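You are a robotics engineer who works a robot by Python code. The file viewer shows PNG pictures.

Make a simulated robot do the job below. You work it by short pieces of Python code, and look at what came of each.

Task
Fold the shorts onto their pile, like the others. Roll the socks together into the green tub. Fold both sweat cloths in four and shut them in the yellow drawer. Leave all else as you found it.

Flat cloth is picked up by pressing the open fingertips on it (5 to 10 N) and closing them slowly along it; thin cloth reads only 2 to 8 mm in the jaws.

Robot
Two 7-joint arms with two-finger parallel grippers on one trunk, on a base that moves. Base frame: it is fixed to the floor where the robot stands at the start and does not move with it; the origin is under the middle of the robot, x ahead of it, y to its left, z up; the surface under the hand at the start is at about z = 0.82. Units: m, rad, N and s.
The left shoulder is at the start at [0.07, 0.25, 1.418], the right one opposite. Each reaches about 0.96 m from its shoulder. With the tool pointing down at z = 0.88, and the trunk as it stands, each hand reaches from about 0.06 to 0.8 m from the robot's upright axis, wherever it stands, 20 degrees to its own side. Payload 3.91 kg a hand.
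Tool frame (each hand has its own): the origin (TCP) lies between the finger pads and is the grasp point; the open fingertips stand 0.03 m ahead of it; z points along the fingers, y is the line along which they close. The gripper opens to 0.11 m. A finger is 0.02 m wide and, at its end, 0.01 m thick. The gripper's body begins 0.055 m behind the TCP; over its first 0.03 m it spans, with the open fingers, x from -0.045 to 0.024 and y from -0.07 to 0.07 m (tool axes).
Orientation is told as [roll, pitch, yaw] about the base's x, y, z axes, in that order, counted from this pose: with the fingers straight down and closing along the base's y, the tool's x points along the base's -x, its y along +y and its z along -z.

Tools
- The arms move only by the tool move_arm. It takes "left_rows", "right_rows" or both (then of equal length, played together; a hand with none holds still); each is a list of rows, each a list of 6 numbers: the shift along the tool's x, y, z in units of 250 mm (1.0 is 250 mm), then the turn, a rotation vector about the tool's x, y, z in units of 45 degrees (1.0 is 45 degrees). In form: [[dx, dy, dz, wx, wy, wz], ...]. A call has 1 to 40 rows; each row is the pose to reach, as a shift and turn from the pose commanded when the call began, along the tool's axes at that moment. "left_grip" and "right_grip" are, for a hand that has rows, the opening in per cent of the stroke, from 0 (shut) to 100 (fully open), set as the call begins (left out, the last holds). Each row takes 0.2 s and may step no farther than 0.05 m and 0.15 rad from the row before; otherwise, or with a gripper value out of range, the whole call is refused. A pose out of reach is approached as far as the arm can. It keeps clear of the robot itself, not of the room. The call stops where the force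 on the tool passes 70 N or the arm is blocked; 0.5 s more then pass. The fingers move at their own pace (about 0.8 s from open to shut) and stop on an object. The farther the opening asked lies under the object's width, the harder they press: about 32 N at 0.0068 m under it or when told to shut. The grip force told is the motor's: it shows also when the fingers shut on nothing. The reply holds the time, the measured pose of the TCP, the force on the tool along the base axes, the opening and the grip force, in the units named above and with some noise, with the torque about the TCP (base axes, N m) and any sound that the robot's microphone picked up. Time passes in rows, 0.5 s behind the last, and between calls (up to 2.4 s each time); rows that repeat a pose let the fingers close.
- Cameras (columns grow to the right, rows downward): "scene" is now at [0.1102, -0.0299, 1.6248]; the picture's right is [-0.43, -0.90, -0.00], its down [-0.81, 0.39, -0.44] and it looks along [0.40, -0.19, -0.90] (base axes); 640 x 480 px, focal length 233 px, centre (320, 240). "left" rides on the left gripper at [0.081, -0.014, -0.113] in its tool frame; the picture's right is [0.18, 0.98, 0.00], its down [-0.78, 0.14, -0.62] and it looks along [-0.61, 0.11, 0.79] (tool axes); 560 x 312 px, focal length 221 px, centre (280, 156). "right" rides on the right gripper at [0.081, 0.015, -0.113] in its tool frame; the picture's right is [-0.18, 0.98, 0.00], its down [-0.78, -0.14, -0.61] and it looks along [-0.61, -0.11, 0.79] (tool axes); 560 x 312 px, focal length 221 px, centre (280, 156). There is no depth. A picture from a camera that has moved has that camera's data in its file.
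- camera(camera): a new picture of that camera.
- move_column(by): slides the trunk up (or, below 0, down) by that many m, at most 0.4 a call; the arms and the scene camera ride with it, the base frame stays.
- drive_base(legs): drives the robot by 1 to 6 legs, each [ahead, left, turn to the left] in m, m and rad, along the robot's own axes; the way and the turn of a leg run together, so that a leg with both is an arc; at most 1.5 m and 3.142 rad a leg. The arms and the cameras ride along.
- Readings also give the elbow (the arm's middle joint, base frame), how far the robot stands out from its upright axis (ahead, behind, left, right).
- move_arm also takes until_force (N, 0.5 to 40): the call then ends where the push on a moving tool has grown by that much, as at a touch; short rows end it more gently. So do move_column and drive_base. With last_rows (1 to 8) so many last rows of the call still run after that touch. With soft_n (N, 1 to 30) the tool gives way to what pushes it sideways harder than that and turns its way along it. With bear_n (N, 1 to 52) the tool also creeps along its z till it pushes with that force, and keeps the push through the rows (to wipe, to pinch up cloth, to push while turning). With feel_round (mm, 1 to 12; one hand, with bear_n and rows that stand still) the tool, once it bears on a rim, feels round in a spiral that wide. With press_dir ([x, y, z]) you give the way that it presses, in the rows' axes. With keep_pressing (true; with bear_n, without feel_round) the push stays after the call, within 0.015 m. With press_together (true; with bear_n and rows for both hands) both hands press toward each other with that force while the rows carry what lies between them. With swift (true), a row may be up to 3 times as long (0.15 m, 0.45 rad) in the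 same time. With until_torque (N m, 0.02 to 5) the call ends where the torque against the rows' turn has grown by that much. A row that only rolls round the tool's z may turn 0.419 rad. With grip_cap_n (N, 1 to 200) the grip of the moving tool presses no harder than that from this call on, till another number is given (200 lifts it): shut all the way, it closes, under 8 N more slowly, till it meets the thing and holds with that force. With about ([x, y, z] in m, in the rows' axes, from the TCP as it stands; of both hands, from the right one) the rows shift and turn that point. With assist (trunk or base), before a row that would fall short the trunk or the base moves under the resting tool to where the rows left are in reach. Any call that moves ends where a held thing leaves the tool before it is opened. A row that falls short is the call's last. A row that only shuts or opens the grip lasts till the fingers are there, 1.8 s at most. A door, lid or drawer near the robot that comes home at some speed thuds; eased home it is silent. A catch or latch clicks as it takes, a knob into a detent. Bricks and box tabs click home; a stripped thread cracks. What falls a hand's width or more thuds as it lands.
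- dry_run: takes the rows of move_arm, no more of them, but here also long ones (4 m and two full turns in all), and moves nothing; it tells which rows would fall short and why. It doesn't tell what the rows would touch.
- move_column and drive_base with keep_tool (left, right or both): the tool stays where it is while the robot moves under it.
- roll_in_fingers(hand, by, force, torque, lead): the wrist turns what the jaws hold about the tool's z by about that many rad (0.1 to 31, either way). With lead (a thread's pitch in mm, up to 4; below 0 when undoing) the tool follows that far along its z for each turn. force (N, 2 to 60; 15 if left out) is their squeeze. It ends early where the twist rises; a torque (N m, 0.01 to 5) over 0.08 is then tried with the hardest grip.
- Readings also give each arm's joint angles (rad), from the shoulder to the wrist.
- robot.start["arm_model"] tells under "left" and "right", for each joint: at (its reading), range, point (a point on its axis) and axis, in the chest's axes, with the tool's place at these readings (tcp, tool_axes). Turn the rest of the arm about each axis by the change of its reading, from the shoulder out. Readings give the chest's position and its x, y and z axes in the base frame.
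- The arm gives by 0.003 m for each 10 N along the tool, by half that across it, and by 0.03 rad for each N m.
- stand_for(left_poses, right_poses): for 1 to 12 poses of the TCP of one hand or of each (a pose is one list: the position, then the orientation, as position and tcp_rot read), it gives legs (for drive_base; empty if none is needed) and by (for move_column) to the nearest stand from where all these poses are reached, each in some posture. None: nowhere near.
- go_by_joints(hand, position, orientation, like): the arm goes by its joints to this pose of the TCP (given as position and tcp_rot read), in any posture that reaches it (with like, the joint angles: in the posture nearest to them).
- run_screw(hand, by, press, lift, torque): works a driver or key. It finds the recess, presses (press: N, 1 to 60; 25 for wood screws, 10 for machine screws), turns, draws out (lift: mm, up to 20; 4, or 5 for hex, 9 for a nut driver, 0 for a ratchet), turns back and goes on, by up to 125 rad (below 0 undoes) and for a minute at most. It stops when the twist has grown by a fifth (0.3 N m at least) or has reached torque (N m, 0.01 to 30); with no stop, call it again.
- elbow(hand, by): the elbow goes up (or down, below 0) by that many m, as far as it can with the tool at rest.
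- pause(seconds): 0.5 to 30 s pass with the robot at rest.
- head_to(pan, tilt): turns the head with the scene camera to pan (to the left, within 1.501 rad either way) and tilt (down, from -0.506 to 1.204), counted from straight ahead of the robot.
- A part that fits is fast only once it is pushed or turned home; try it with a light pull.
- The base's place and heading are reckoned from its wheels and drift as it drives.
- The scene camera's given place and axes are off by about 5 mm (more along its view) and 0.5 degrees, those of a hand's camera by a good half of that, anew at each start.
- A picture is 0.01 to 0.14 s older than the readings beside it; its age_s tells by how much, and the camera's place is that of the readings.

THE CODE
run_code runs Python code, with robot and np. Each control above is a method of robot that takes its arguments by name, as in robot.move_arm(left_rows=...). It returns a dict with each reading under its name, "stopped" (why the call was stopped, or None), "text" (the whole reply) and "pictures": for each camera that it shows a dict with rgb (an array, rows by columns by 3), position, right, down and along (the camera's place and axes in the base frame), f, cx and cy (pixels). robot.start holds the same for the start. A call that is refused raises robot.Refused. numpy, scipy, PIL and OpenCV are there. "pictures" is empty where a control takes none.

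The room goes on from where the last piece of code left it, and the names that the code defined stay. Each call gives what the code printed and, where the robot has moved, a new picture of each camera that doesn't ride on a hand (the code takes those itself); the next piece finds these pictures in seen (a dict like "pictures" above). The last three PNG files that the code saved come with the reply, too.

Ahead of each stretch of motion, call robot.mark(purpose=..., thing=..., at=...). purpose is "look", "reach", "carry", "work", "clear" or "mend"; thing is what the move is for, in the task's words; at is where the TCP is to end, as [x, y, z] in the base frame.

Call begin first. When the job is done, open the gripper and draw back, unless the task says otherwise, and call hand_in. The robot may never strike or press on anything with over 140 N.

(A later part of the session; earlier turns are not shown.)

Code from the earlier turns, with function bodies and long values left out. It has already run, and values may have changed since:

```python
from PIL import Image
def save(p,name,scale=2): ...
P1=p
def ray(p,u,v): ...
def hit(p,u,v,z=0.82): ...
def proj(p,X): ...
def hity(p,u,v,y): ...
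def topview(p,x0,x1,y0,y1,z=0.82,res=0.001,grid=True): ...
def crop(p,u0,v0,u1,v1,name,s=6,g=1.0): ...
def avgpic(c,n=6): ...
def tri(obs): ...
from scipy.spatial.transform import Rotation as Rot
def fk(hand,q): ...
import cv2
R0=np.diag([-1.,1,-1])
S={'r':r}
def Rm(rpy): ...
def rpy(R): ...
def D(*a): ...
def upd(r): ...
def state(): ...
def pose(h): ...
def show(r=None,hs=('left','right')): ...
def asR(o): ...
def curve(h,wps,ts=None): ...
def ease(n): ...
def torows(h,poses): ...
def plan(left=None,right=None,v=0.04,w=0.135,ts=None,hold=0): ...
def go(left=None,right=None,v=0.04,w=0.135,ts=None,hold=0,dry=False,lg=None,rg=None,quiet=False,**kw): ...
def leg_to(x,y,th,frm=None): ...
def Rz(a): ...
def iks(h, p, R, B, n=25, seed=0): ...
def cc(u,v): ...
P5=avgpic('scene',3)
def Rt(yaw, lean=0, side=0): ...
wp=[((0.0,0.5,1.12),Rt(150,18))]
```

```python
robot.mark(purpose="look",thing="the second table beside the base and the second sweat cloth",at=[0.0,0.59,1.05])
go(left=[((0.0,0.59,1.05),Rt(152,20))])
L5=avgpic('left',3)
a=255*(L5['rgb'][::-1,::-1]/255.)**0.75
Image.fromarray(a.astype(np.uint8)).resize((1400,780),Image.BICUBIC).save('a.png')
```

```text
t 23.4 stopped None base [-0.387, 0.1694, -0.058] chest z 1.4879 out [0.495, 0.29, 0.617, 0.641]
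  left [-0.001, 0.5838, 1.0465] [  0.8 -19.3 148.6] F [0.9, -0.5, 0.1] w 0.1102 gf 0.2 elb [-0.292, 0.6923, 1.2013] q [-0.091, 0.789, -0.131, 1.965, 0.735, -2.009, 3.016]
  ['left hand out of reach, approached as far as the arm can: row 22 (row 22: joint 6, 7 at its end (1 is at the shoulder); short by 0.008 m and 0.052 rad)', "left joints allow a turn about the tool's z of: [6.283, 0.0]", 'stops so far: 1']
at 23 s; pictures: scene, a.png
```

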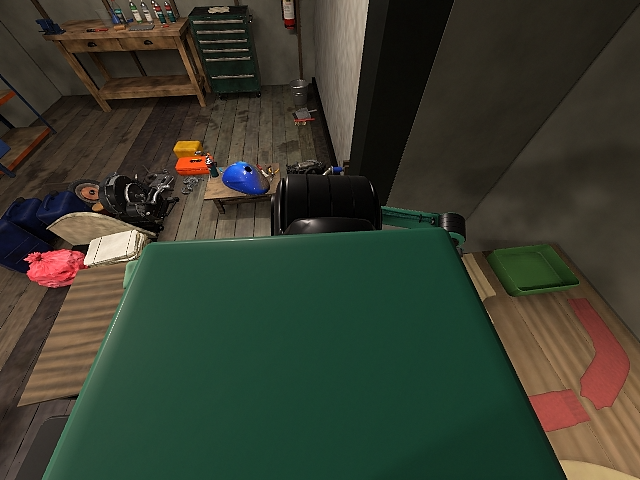

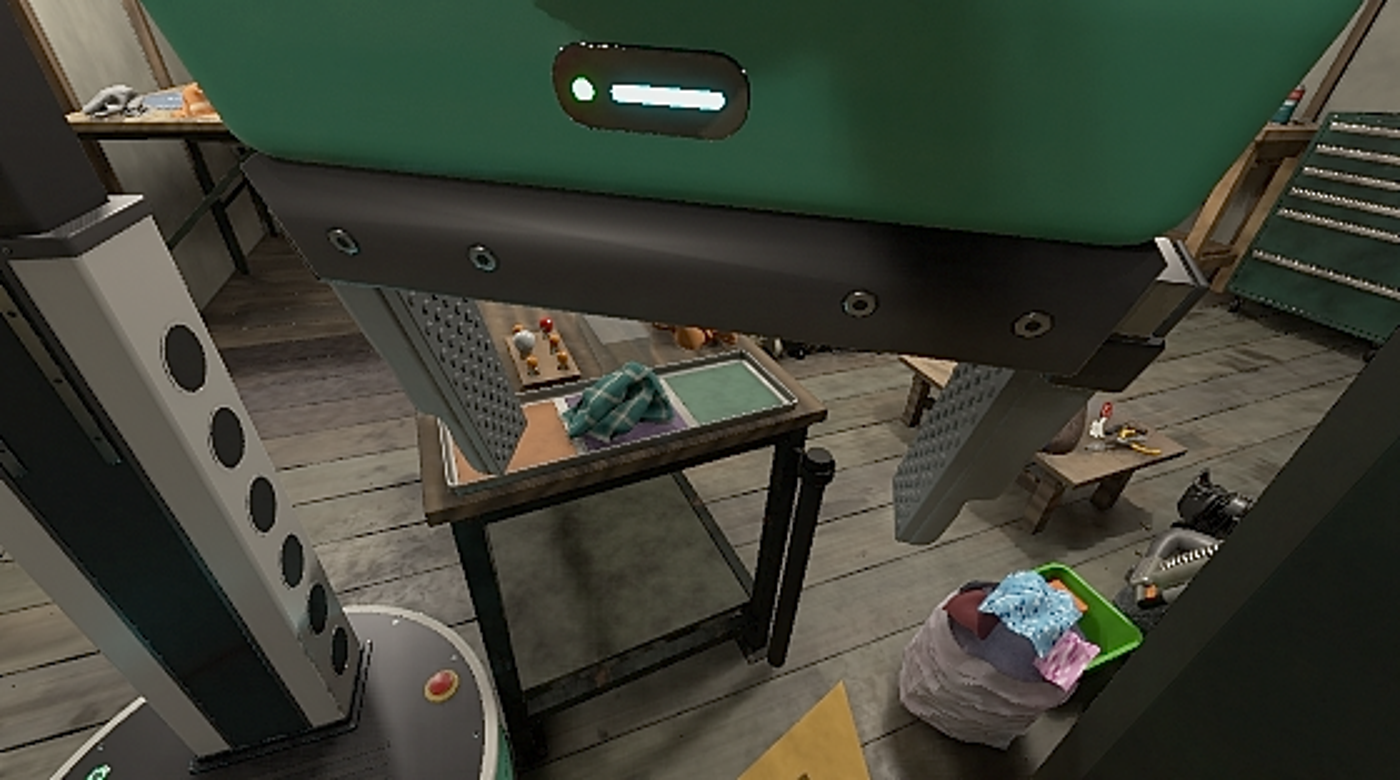

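```python
def f5(u,v): return (560-u/2.5,312-v/2.5)
X,e=tri([(P1,82,322),(L5,*f5(827,411))]);print(X,e)
print(tri([(P1,104,326),(L5,*f5(819,457))]))
zt=X[2]
for n,a in [('near corner',(427,517)),('far',(827,411)),('left edge',(415,412)),('cloth',(618,410)),('clothL',(563,418)),('clothR',(675,415)),('clothnear',(610,447)),('tray',(452,492)),('tray',(797,402)),('tray',(745,352))]:
    print(n,hit(L5,*f5(*a),zt))
for n,a in [('leg',(535,765)),('leg2',(752,660)),('pole',(777,665)),('bag',(903,700)),('bag',(1005,748)),('bag',(960,730))]:
    print(n,hit(L5,*f5(*a),0))
Image.fromarray(topview(L5,-0.9,-0.1,0.2,1.1,z=zt,res=0.001)).save('a.png')
im=Image.fromarray(L5['rgb'][::-1,::-1]).crop((160,110,340,220)); im.resize((1440,880),Image.BICUBIC).save('b.png')
im=Image.fromarray(L5['rgb'][::-1,::-1]).crop((10,15,120,80)); im.resize((1100,650),Image.BICUBIC).save('c.png')
```

```text
[-0.4459  0.9875  0.67  ] [array([1.3, 1.8]), array([-1.8,  1.7])]
(array([-0.3944,  0.9466,  0.6314]), [array([1.1, 1.2]), array([-1.3,  1.4])])
near corner [-0.3986  0.438   0.67  ]
far [-0.4384  0.975   0.67  ]
left edge [-0.6129  0.4198  0.67  ]
cloth [-0.5333  0.6855  0.67  ]
clothL [-0.5375  0.6086  0.67  ]
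clothR [-0.4969  0.7589  0.67  ]
clothnear [-0.4551  0.6547  0.67  ]
tray [-0.4311  0.4638  0.67  ]
tray [-0.4728  0.9442  0.67  ]
tray [-0.6365  0.9358  0.67  ]
leg [-0.4262  0.4813  0.    ]
leg2 [-0.4718  0.9417  0.    ]
pole [-0.4433  0.9874  0.    ]
bag [-0.288   1.1965  0.    ]
bag [-0.1444  1.324   0.    ]
bag [-0.2009  1.2653  0.    ]
at 23 s; pictures: a.png, b.png, c.png
```

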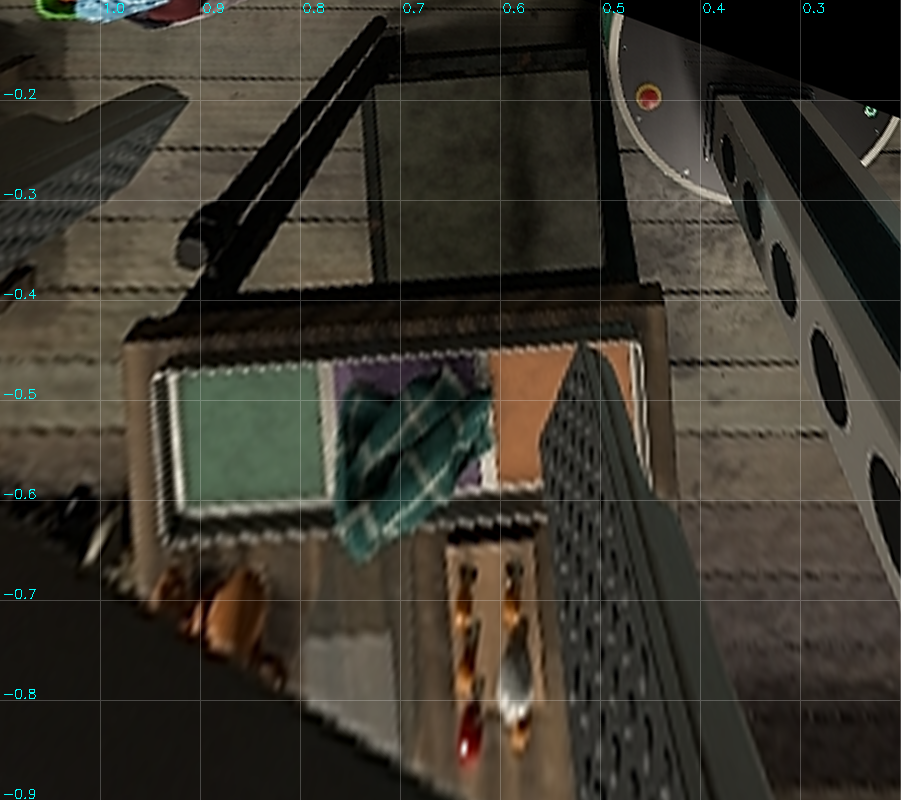

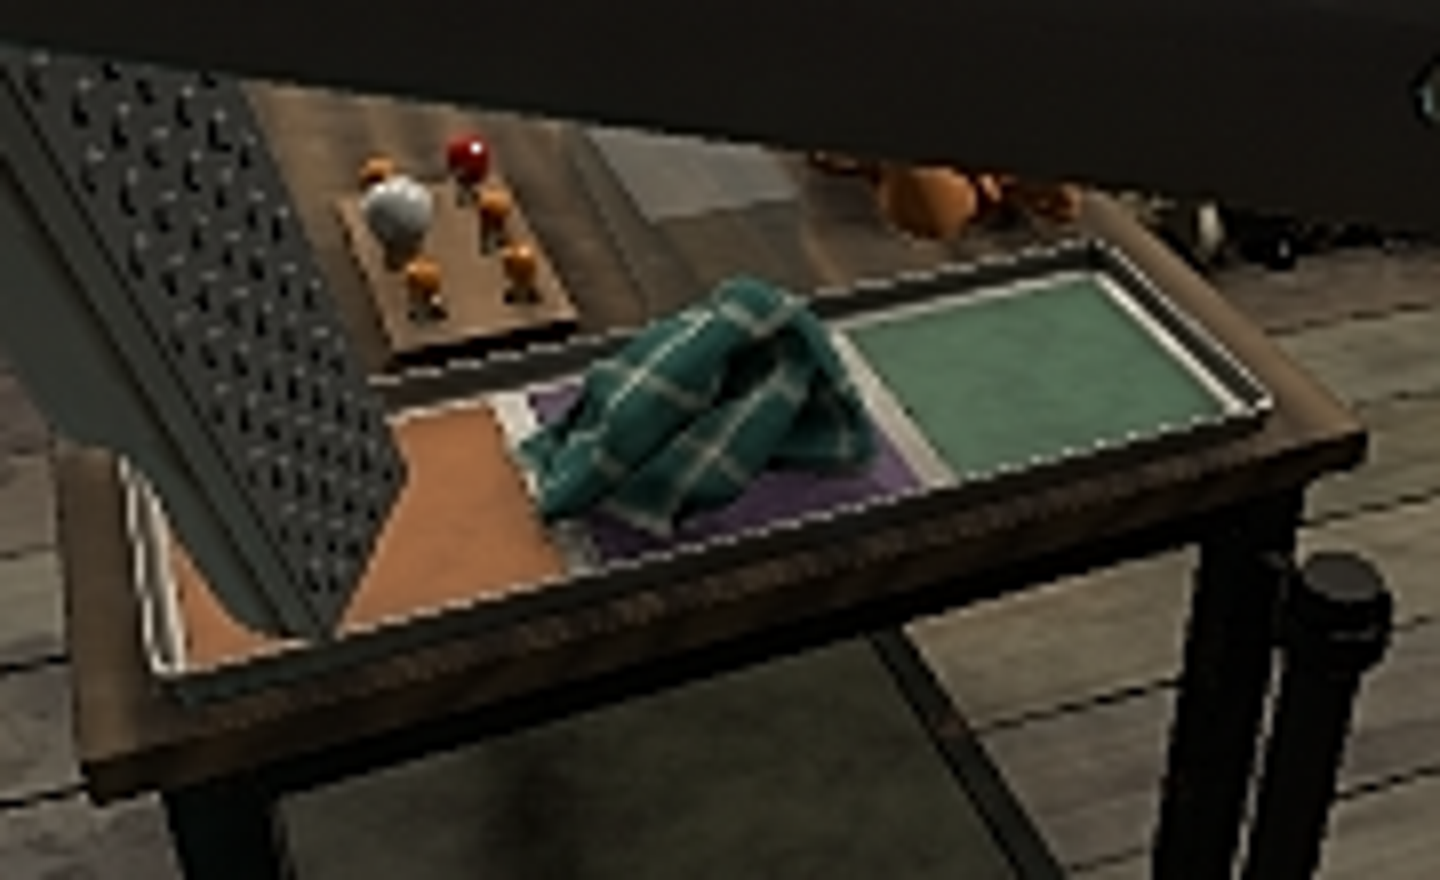

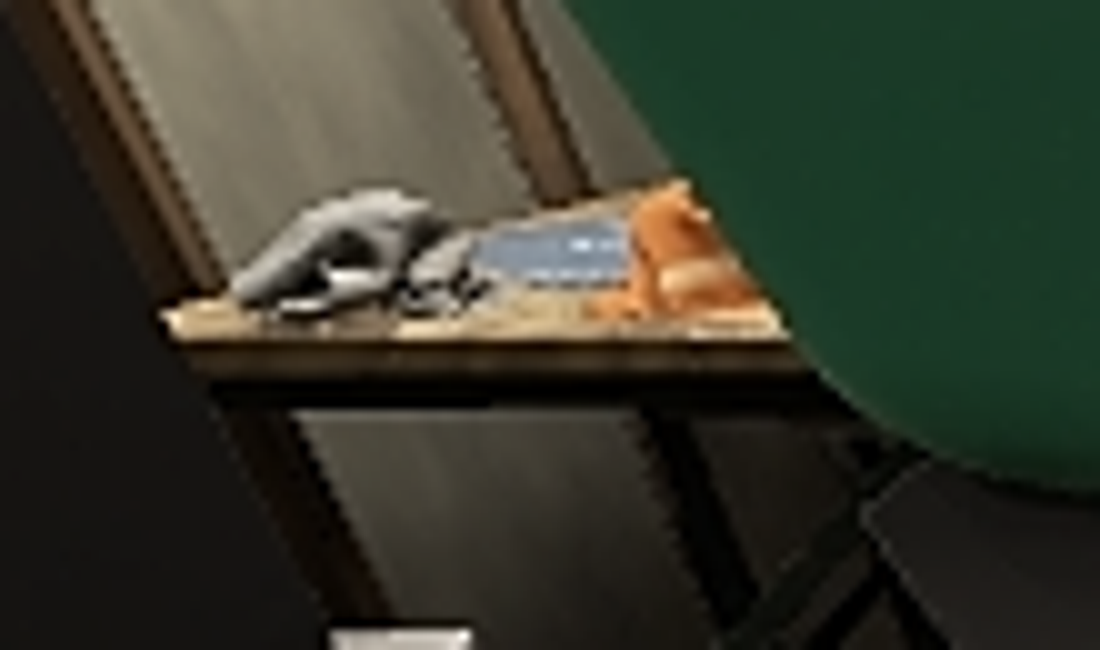

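```python
def rel(p,R,B):
    # pose that is (p,R) once the base stands at B, told for the base as it stands now
    b=S['r']['robot x, y, heading']; Q=Rz(b[2]-B[2])
    return (Q@(np.array(p)-[B[0],B[1],0])+[b[0],b[1],0], Q@asR(R))
B1=(-0.11,0.28,-np.pi/4)
robot.mark(purpose="reach",thing="the shorts' left edge",at=[0.55,-0.105,0.9])
wl=[rel((0.55,-0.105,1.045),Rt(0,8),B1)]; wr=[rel((0.19,0.0,1.045),Rt(0),B1)]
rr=go(left=wl,right=wr,dry=True)
```

```text
16 rows: every row is in reach
at 23 s; pictures: scene
```

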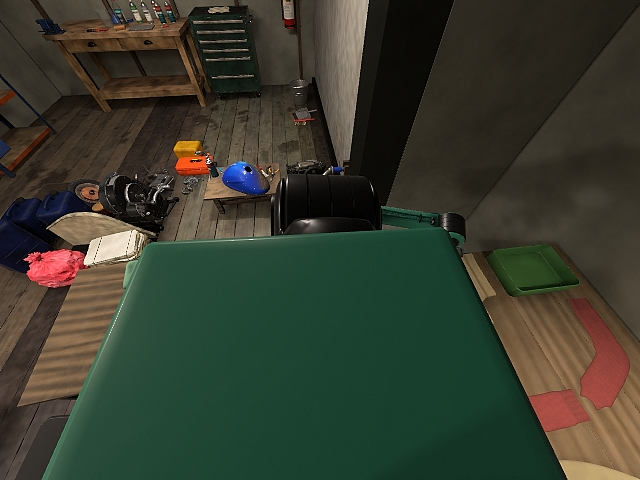

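```python
go(left=wl,right=wr,lg=0.05,rg=0.05)
upd(robot.head_to(pan=0.1,tilt=1.0))
b=S['r']['robot x, y, heading']
m=(-0.21,0.165,-0.45)
l1=leg_to(*m); l2=leg_to(*B1,frm=m); print(l1,l2)
r=upd(robot.drive_base(legs=[l1,l2]));show()
```

```text
t 27.8 stopped None base [-0.387, 0.1694, -0.058] chest z 1.4887 out [0.789, 0.29, 0.433, 0.384]
  left [0.361, 0.3208, 1.0428] [ 0.2 -8.  41.7] F [-0.3, -0.1, 0.6] w 0.0495 gf 0.1 elb [0.0172, 0.4886, 1.2605] q [0.909, 0.278, -0.908, 0.993, 0.675, -1.504, 1.3]
  right [0.022, 0.1586, 1.0444] [ 0.1 -0.2 41.7] F [-0.1, -0.2, -0.6] w 0.0498 gf 0.0 elb [-0.147, -0.1637, 1.1432] q [0.48, 0.201, -1.08, 1.852, 0.534, -1.871, 0.401]
  ["left joints allow a turn about the tool's z of: [4.363, -2.269]", "right joints allow a turn about the tool's z of: [2.094, -4.014]", 'stops so far: 1']
[0.1735355446700482, 0.0404759691885112, -0.392] [0.014987963898333043, 0.15237883632156599, -0.33539816339744827]
t 35.6 stopped stopped in leg 1: the robot was blocked (the scanner: something stands in the base's way); the commanded pose is now the measured one base [-0.2598, 0.1678, -0.341] chest z 1.4904 out [0.783, 0.292, 0.412, 0.384]
  left [0.4978, 0.1079, 1.0486] [ 0.2 -8.1 25.4] F [-0.2, 0.7, -0.2] w 0.0495 gf 0.0 elb [0.2215, 0.3609, 1.2605] q [0.918, 0.274, -0.899, 0.922, 0.691, -1.468, 1.251]
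  right [0.1273, 0.0465, 1.0501] [-0.1 -0.3 25.3] F [0.3, 0.5, 0.4] w 0.0498 gf 0.1 elb [-0.1059, -0.1993, 1.142] q [0.501, 0.162, -1.084, 1.794, 0.536, -1.874, 0.394]
  ['stops so far: 2', "stopped in leg 1: the robot was blocked (the scanner: something stands in the base's way); the commanded pose is now the measured one"]
at 36 s; pictures: scene
```

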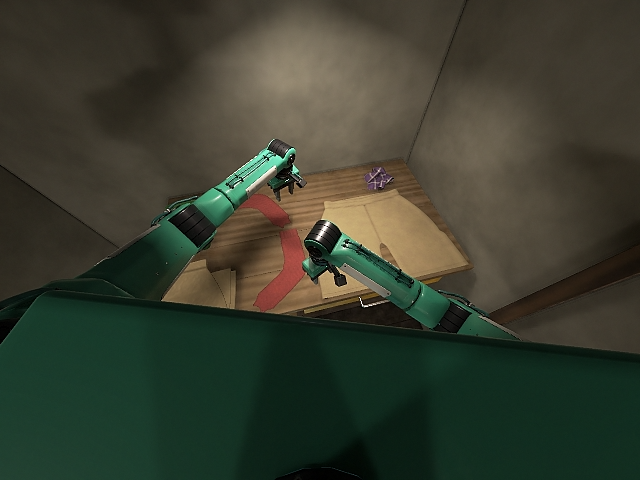

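```python
print(S['r']['text'])
a=topview(L5,-1.0,0.3,-0.1,1.4,z=0,res=0.0015)
Image.fromarray((255*(a/255.)**0.7).astype(np.uint8)).save('a.png')
R6=avgpic('right',3);L6=avgpic('left',3)
crop(R6,0,0,560,312,'b.png',2,0.7)
crop(L6,0,0,560,312,'c.png',2,0.7)
```

```text
t: 35.6
left_position: [0.4978, 0.1079, 1.0486]
left_tcp_rot: [0.004, -0.142, 0.443]
left_wrist_force: [-0.2, 0.7, -0.2]
left_moment: [0.01, 0.02, 0.03]
left_grip_width: 0.0495
left_finger_force: 0.0
left_joint angles: [0.918, 0.274, -0.899, 0.922, 0.691, -1.468, 1.251]
left_elbow: [0.2215, 0.3609, 1.2605]
right_position: [0.1273, 0.0465, 1.0501]
right_tcp_rot: [-0.001, -0.006, 0.442]
right_wrist_force: [0.3, 0.5, 0.4]
right_moment: [-0.01, 0.01, 0.02]
right_grip_width: 0.0498
right_finger_force: 0.1
right_joint angles: [0.501, 0.162, -1.084, 1.794, 0.536, -1.874, 0.394]
right_elbow: [-0.1059, -0.1993, 1.142]
trunk travel left (down, up): [-0.924, 0.016]
robot x, y, heading: [-0.2598, 0.1678, -0.341]
stands out: [0.783, 0.292, 0.412, 0.384]
chest position: [-0.2788, 0.1541, 1.4904]
chest axes: [[0.9405, -0.3396, 0.0091], [0.3395, 0.9405, 0.0138], [-0.0133, -0.0099, 0.9999]]
head pan, tilt: [0.101, 0.998]
stops so far: 2
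stopped in leg 1: the robot was blocked (the scanner: something stands in the base's way); the commanded pose is now the measured one
at 36 s; pictures: a.png, b.png, c.png
```

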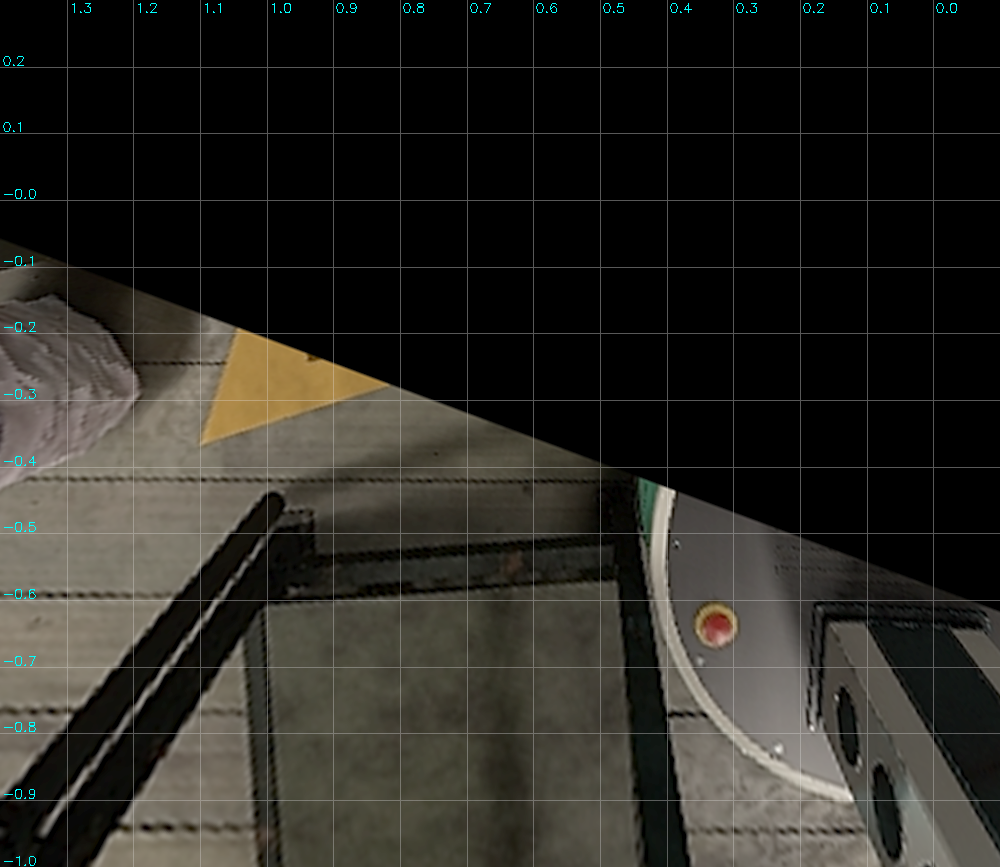

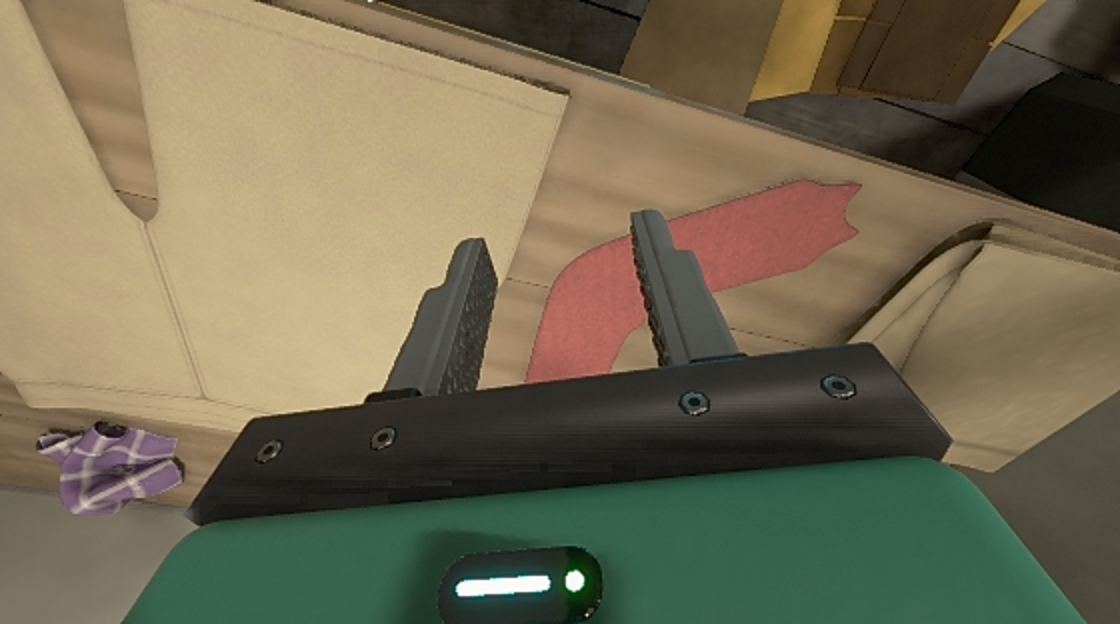

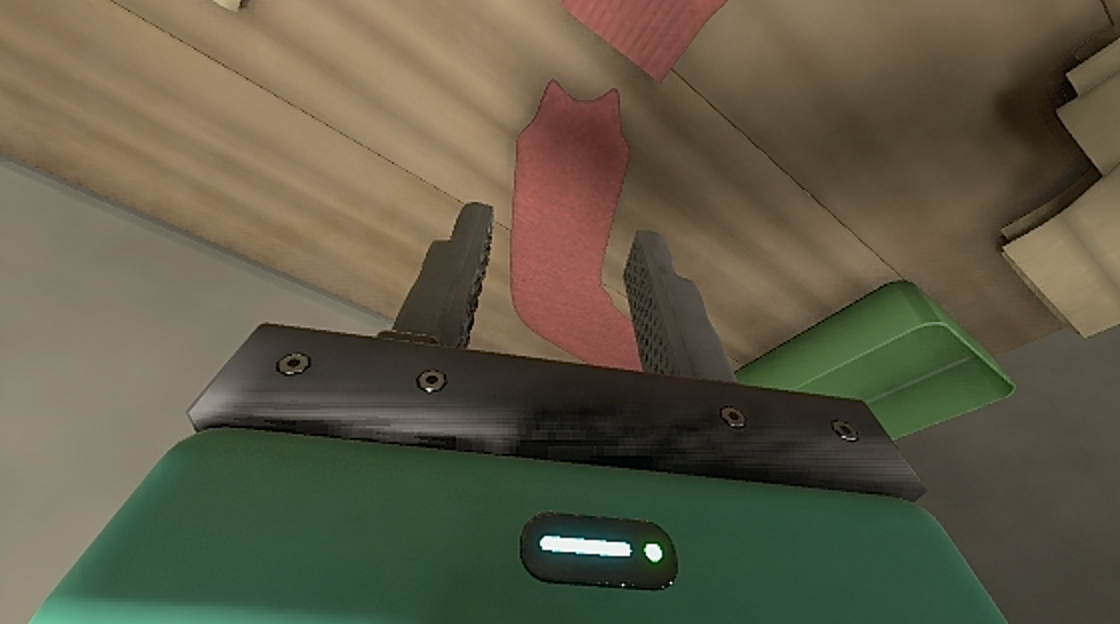

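```python
robot.mark(purpose="reach",thing="the shorts' left edge",at=[0.55,-0.105,0.9])
B1=(-0.13,0.125,np.radians(-47))
m=(-0.215,0.128,-0.52)
l1=leg_to(*m); l2=leg_to(*B1,frm=m); print(l1,l2)
r=upd(robot.drive_base(legs=[l1,l2]));show(); print(r['chest axes'])
```

```text
[0.05739846552798221, -0.01749571429441806, -0.179] [0.06873811505744568, 0.05063282377041681, -0.3003047484373349]
t 37.7 stopped stopped in leg 1: the robot was blocked (the scanner: something stands in the base's way); the commanded pose is now the measured one base [-0.2593, 0.1668, -0.347] chest z 1.4898 out [0.783, 0.292, 0.413, 0.384]
  left [0.4972, 0.1048, 1.0489] [ 0.2 -8.1 25.1] F [0.1, 0.3, 0.2] w 0.0495 gf 0.1 elb [0.2216, 0.359, 1.2622] q [0.918, 0.276, -0.899, 0.927, 0.691, -1.471, 1.251]
  right [0.1257, 0.0441, 1.052] [-0.2 -0.3 25. ] F [1.5, 0.4, -0.4] w 0.0498 gf 0.1 elb [-0.1084, -0.2024, 1.1454] q [0.501, 0.164, -1.084, 1.799, 0.538, -1.88, 0.398]
  ['stops so far: 3', "stopped in leg 1: the robot was blocked (the scanner: something stands in the base's way); the commanded pose is now the measured one"]
[[0.9393, -0.3429, 0.0092], [0.3428, 0.9393, 0.0136], [-0.0133, -0.0096, 0.9999]]
at 38 s; pictures: scene
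```

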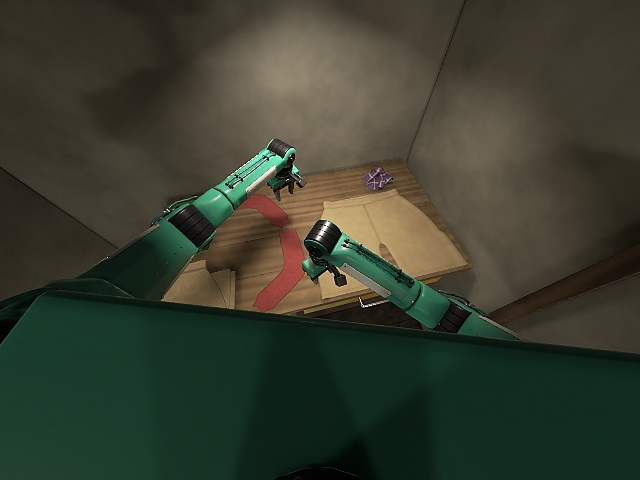

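```python
robot.mark(purpose="mend",thing="the base, off the cardboard",at=[0.48,-0.04,1.05])
b=S['r']['robot x, y, heading']
l1=leg_to(-0.285,0.02,b[2]); print(l1)
r=upd(robot.drive_base(legs=[l1]));show(); print(r['chest axes'])
P7=avgpic('scene',3)
Image.fromarray(topview(P7,0.0,0.9,-0.7,0.75,res=0.0011)).save('top.png')
R7=avgpic('right',3)
crop(R7,0,0,560,312,'b.png',2,0.7)
```

```text
[0.025755265031046314, -0.146790314132713, 0.0]
t 39.7 stopped None base [-0.2798, 0.0207, -0.353] chest z 1.4868 out [0.786, 0.29, 0.435, 0.385]
  left [0.4758, -0.0423, 1.0461] [ 0.3 -8.1 24.9] F [-0.3, -0.3, 0.5] w 0.0495 gf 0.1 elb [0.1933, 0.2167, 1.2592] q [0.906, 0.286, -0.908, 1.009, 0.675, -1.513, 1.304]
  right [0.1033, -0.1015, 1.0479] [-0.1 -0.2 24.9] F [-0.5, -0.6, -0.8] w 0.0498 gf 0.0 elb [-0.1458, -0.3624, 1.1439] q [0.478, 0.202, -1.079, 1.864, 0.536, -1.881, 0.407]
  ['stops so far: 3']
[[0.9386, -0.3449, -0.0036], [0.3449, 0.9387, 0.0002], [0.0033, -0.0014, 1.0]]
at 40 s; pictures: scene, top.png, b.png
```

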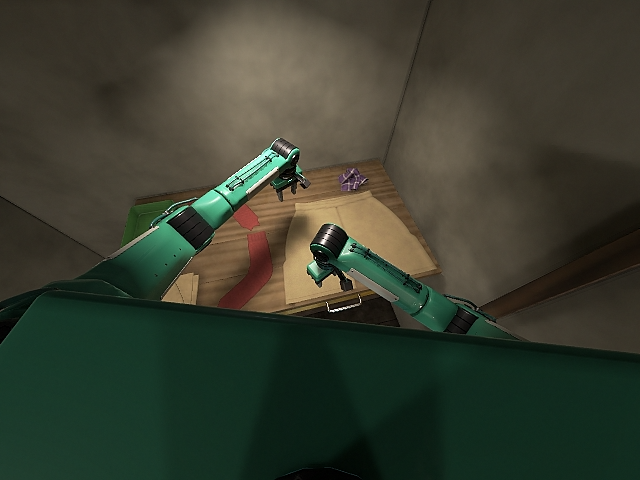

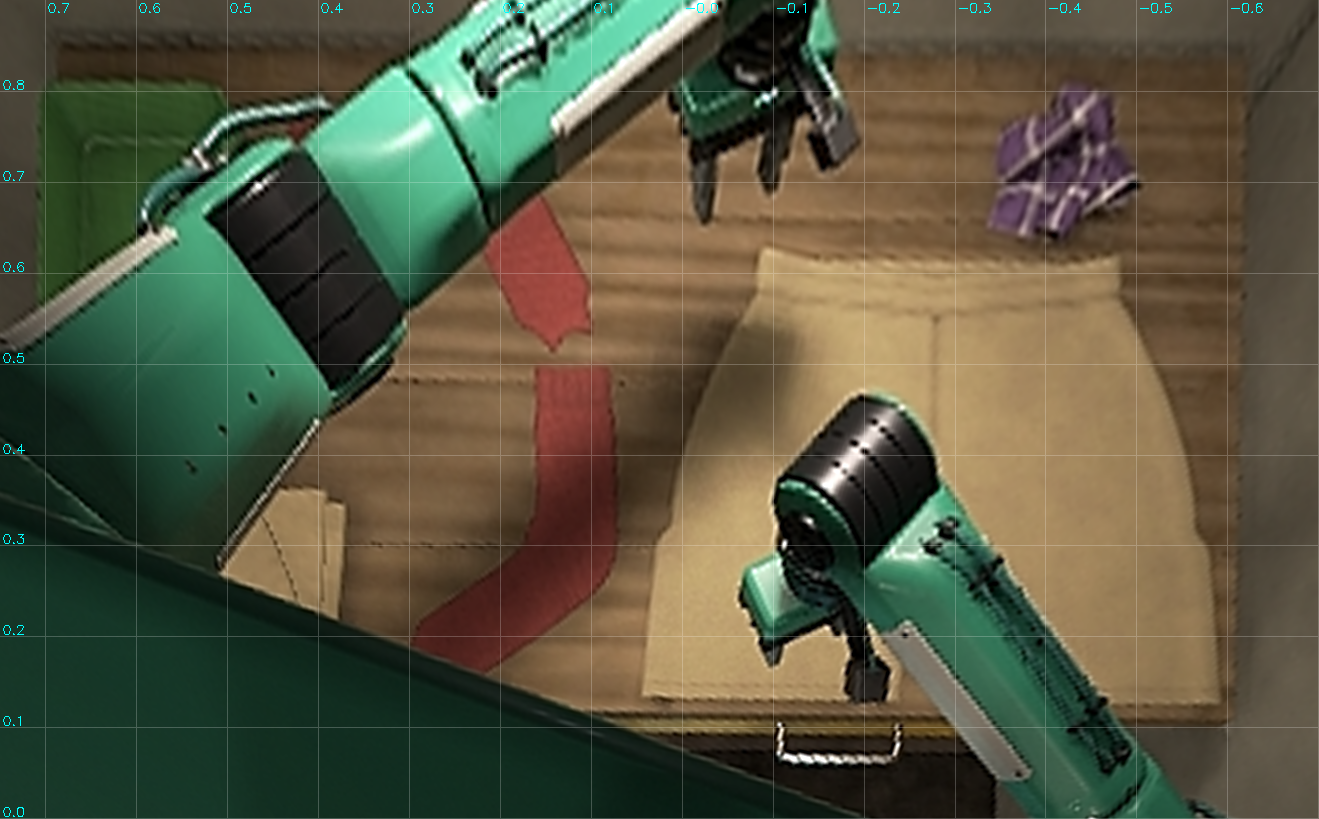

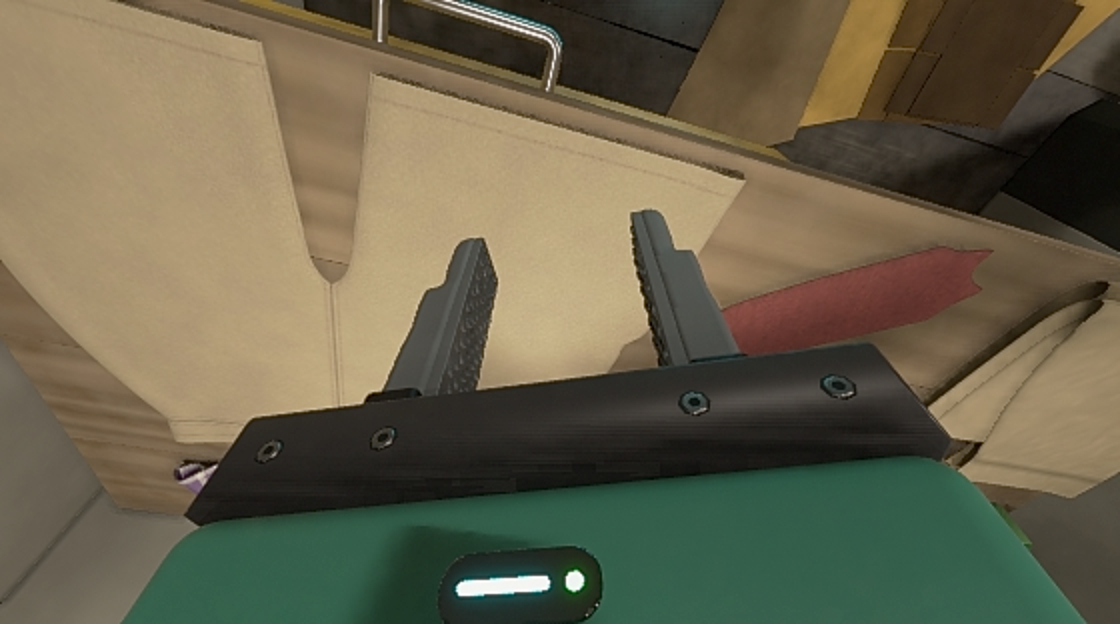

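```python
robot.mark(purpose="reach",thing="the shorts' left edge",at=[0.55,-0.105,0.9])
B1=(-0.135,0.0,np.radians(-30))
r=upd(robot.drive_base(legs=[leg_to(*B1)]));show(); print(r['chest axes'])
if not r['stopped']:
    r=upd(robot.move_column(by=-0.12));show()
    go(left=[((0.55,-0.105,0.90),Rt(0,10))],right=[((0.19,0.0,0.90),Rt(0))],dry=True)
```

```text
t 41.8 stopped None base [-0.1304, -0.0006, -0.521] chest z 1.4882 out [0.787, 0.29, 0.436, 0.384]
  left [0.6041, -0.1989, 1.0454] [ 0.2 -8.  14.9] F [-0.2, 0.0, 0.0] w 0.0495 gf 0.1 elb [0.372, 0.1055, 1.2601] q [0.906, 0.286, -0.906, 1.011, 0.675, -1.513, 1.306]
  right [0.2283, -0.1908, 1.0492] [-0.2 -0.2 15. ] F [-0.2, 1.8, 0.0] w 0.0498 gf 0.1 elb [-0.0626, -0.4014, 1.1446] q [0.48, 0.201, -1.079, 1.866, 0.536, -1.883, 0.407]
  ['stops so far: 3']
[[0.8653, -0.5012, -0.0042], [0.5012, 0.8654, -0.0005], [0.0038, -0.0017, 1.0]]
t 43.8 stopped None base [-0.1305, -0.0006, -0.521] chest z 1.3688 out [0.787, 0.29, 0.436, 0.384]
  left [0.6031, -0.1981, 0.9265] [ 0.2 -8.  15. ] F [0.0, 0.4, -0.1] w 0.0495 gf 0.1 elb [0.3753, 0.106, 1.14] q [0.908, 0.286, -0.906, 1.009, 0.675, -1.513, 1.304]
  right [0.2282, -0.1919, 0.9295] [-0.2 -0.2 15. ] F [-0.1, 0.8, -0.5] w 0.0498 gf 0.1 elb [-0.0633, -0.406, 1.022] q [0.48, 0.201, -1.077, 1.864, 0.536, -1.883, 0.407]
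  ['stops so far: 3']
7 rows: every row is in reach
at 44 s; pictures: scene
```

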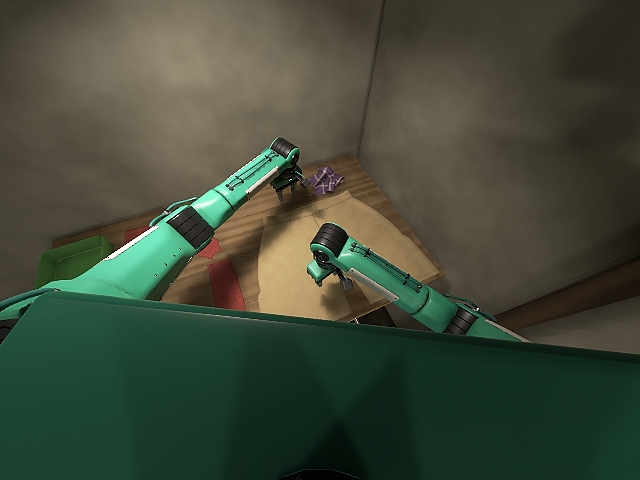

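```python
P8=avgpic('scene',4);L8=avgpic('left',3);R8=avgpic('right',3)
crop(L8,0,0,560,312,'a.png',2,0.8)
crop(P8,295,155,355,205,'b.png',14,0.8)
Image.fromarray(topview(P8,0.05,0.85,-0.65,0.3,res=0.0008)).save('top.png')
wl=[((0.55,-0.105,0.85),Rt(0,10)),((0.55,-0.035,0.98),Rt(0,15)),((0.55,-0.2,1.0),Rt(0,20)),((0.55,-0.34,0.865),Rt(0,22))]
wr=[((0.19,0.0,0.85),Rt(0)),((0.19,0.06,1.01),Rt(0,0,15)),((0.19,-0.22,1.07),Rt(0,0,15)),((0.19,-0.43,0.865),Rt(0,0,15))]
print(Rt(0,0,15)[:,2])
go(left=wl,right=wr,ts=[0.2,0.4,0.7,1.0],dry=True)
```

```text
[ 0.      0.2588 -0.9659]
39 rows: every row is in reach
at 44 s; pictures: scene, a.png, b.png, top.png
```

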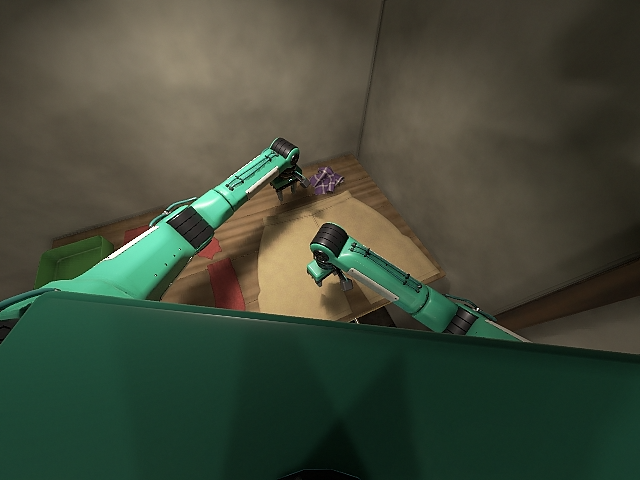

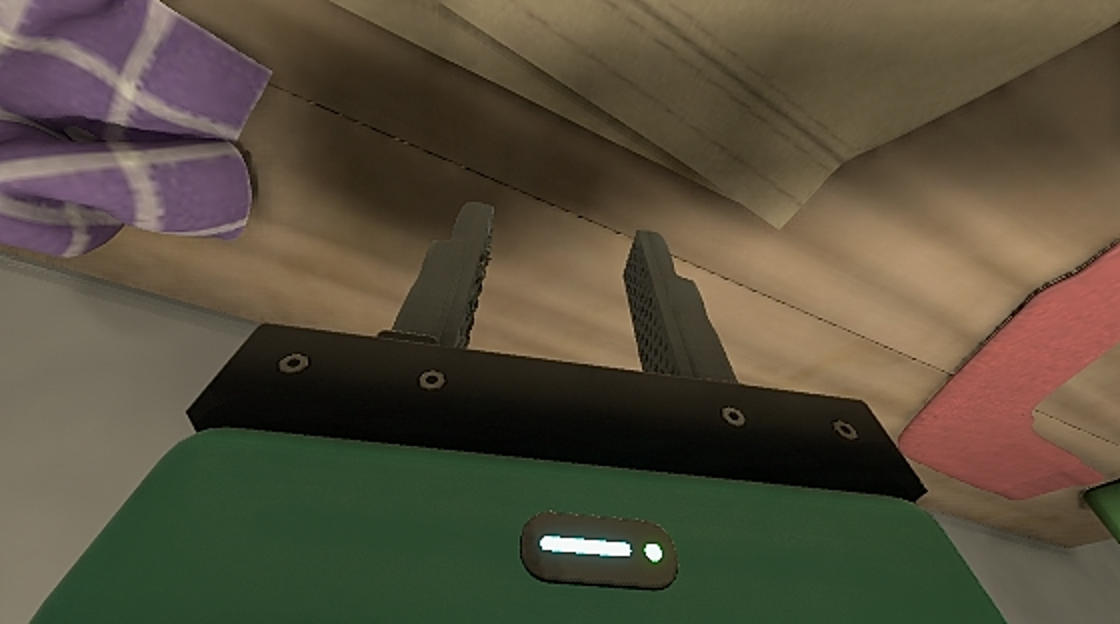

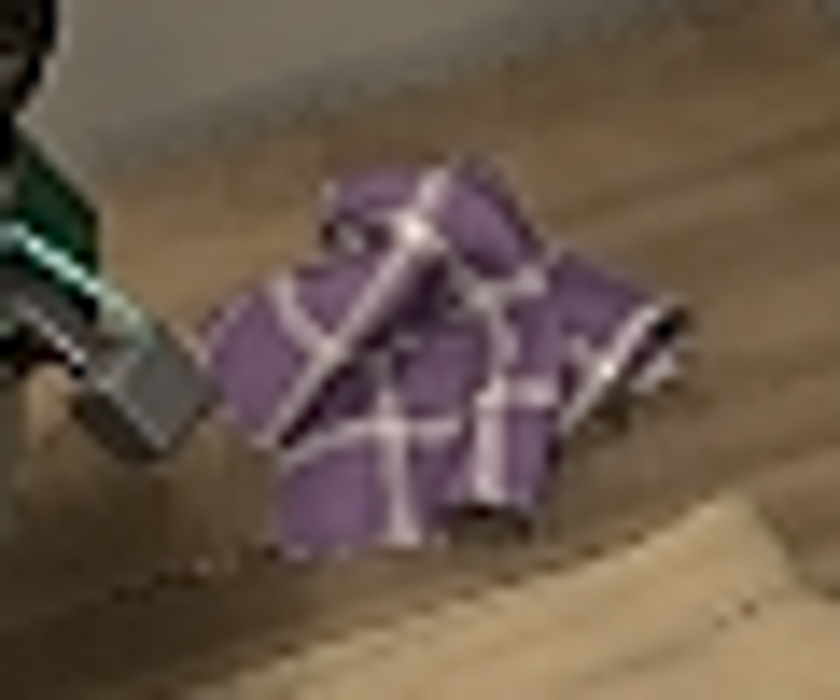

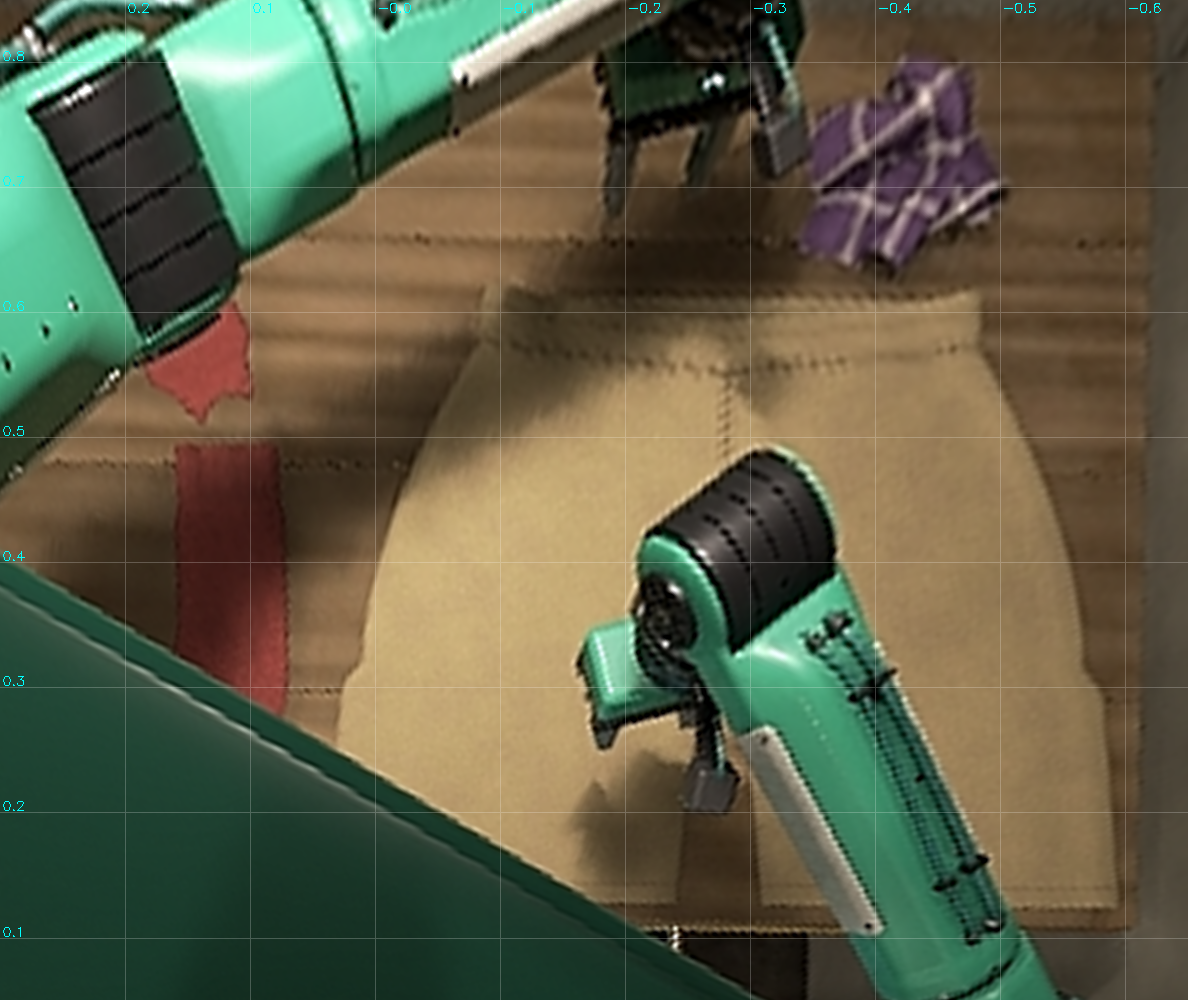

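```python
def T(p,R):
    R=asR(R); return (np.array(p,float)-0.03*R[:,2],R)
def tip(h):
    p,R=pose(h); return p+0.03*R[:,2]
def marktips(im,h,x1,y1,res):
    p,R=pose(h); w=S['r'][h+'_grip_width']; t=p+0.03*R[:,2]
    for s in (-1,1):
        c=[t+s*R[:,1]*(w/2+b)+a*R[:,0] for a,b in ((-.01,0),(.01,0),(.01,.01),(-.01,.01))]
        cv2.polylines(im,[np.array([[(y1-q[1])/res,(x1-q[0])/res] for q in c]).round().astype(np.int32)],True,(0,255,0),1)
    return im
def handtop(h,name,half=0.12,z=0.822,res=0.0003,g=0.8,n=2):
    p=avgpic(h,n); t=tip(h)
    im=topview(p,t[0]-half,t[0]+half,t[1]-half,t[1]+half,z=z,res=res)
    im=np.ascontiguousarray((255*(im/255.)**g).astype(np.uint8))
    marktips(im,h,t[0]+half,t[1]+half,res); Image.fromarray(im).save(name); return p
robot.mark(purpose="reach",thing="the shorts' left edge",at=[0.545,-0.106,0.852])
go(left=[T((0.55,-0.106,0.85),Rt(0,10))],right=[T((0.19,-0.004,0.85),Rt(0))])
L9=handtop('left','a.png');R9=handtop('right','b.png')
```

```text
t 45.7 stopped None base [-0.1305, -0.0006, -0.521] chest z 1.3683 out [0.678, 0.29, 0.53, 0.313]
  left [0.5453, -0.1039, 0.879] [ -0.2 -10.1  -0.1] F [0.0, -0.5, -0.2] w 0.0495 gf 0.1 elb [0.3501, 0.2289, 1.1039] q [0.679, 0.536, -0.929, 1.405, 0.67, -1.445, 1.176]
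  right [0.1881, -0.0028, 0.8786] [0.1 0.  0.2] F [-1.3, 0.1, -0.1] w 0.0498 gf 0.1 elb [-0.0702, -0.2602, 0.9905] q [0.274, -0.098, -1.269, 1.679, 0.239, -1.841, 0.801]
  ["left joints allow a turn about the tool's z of: [4.538, -2.269]", "right joints allow a turn about the tool's z of: [0.524, -4.712]", 'stops so far: 3']
at 46 s; pictures: scene, a.png, b.png
```

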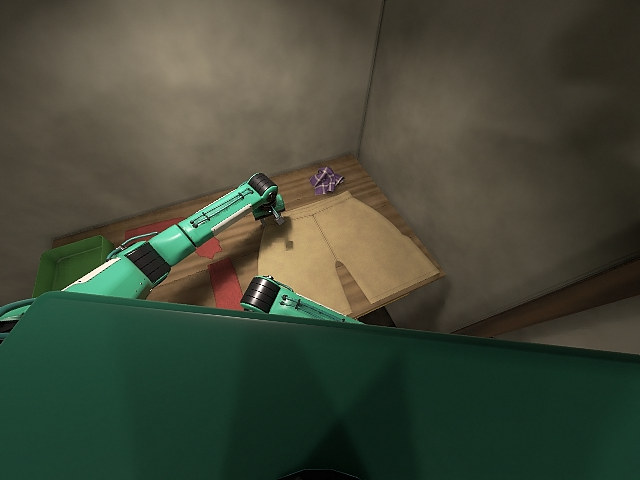

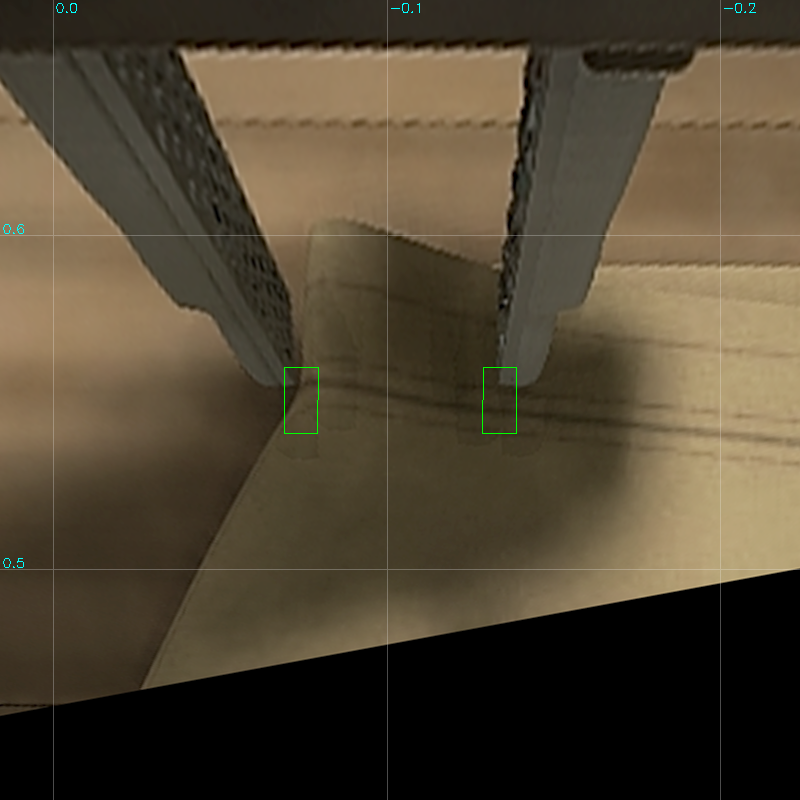

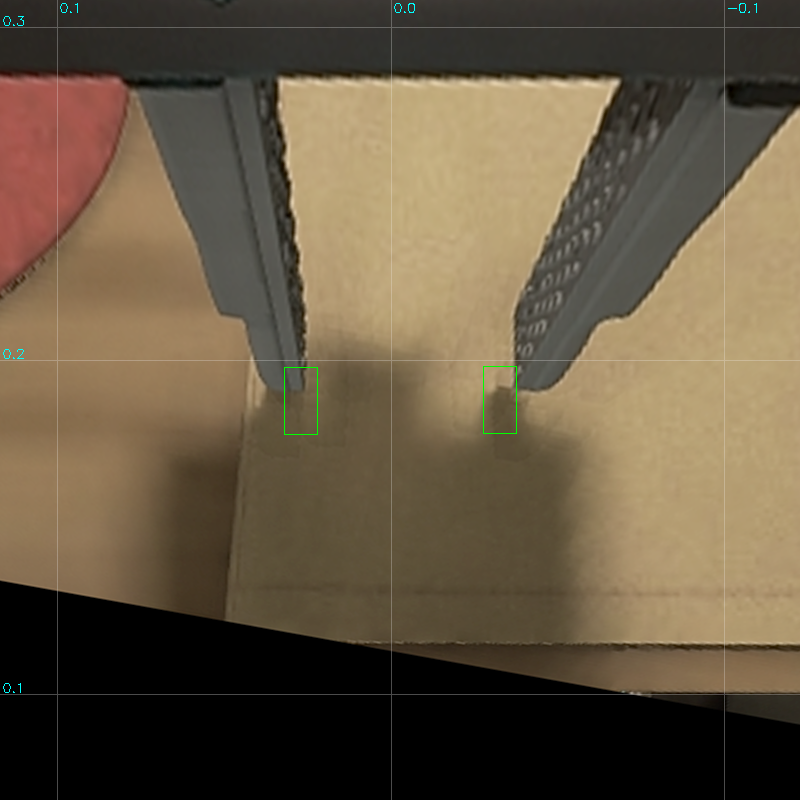

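```python
def still(hs,n,**kw):
    a={h+'_rows':[[0.0]*6]*n for h in hs}
    return upd(robot.move_arm(**a,**kw))
def grip(hs,w,n=1,**kw):
    return still(hs,n,**{h+'_grip':float(w/0.11*100) for h in hs},**kw)
go(left=[T((0.55,-0.109,0.829),Rt(0,10))],right=[T((0.19,0.002,0.829),Rt(0))],v=0.015,quiet=True)
r=still(('left','right'),6,bear_n=7);show(); print(tip('left'),tip('right'))
```

```text
t 48.7 stopped None base [-0.1306, -0.0005, -0.521] chest z 1.3677 out [0.682, 0.29, 0.518, 0.314]
  left [0.5476, -0.1092, 0.8536] [  0.1 -10.1  -0.1] F [0.1, 1.4, 7.1] w 0.0495 gf 0.0 elb [0.3456, 0.2166, 1.0979] q [0.682, 0.504, -0.958, 1.323, 0.661, -1.386, 1.168]
  right [0.1898, 0.0023, 0.8523] [-0.1  0.2 -0.2] F [-1.9, 0.4, 6.8] w 0.0498 gf 0.1 elb [-0.0723, -0.256, 0.9867] q [0.265, -0.103, -1.276, 1.602, 0.227, -1.772, 0.798]
  ["left joints allow a turn about the tool's z of: [4.538, -2.269]", "right joints allow a turn about the tool's z of: [0.524, -4.538]", 'stops so far: 3']
[ 0.5529 -0.1092  0.8241] [0.1897 0.0023 0.8223]
at 49 s; pictures: scene
```

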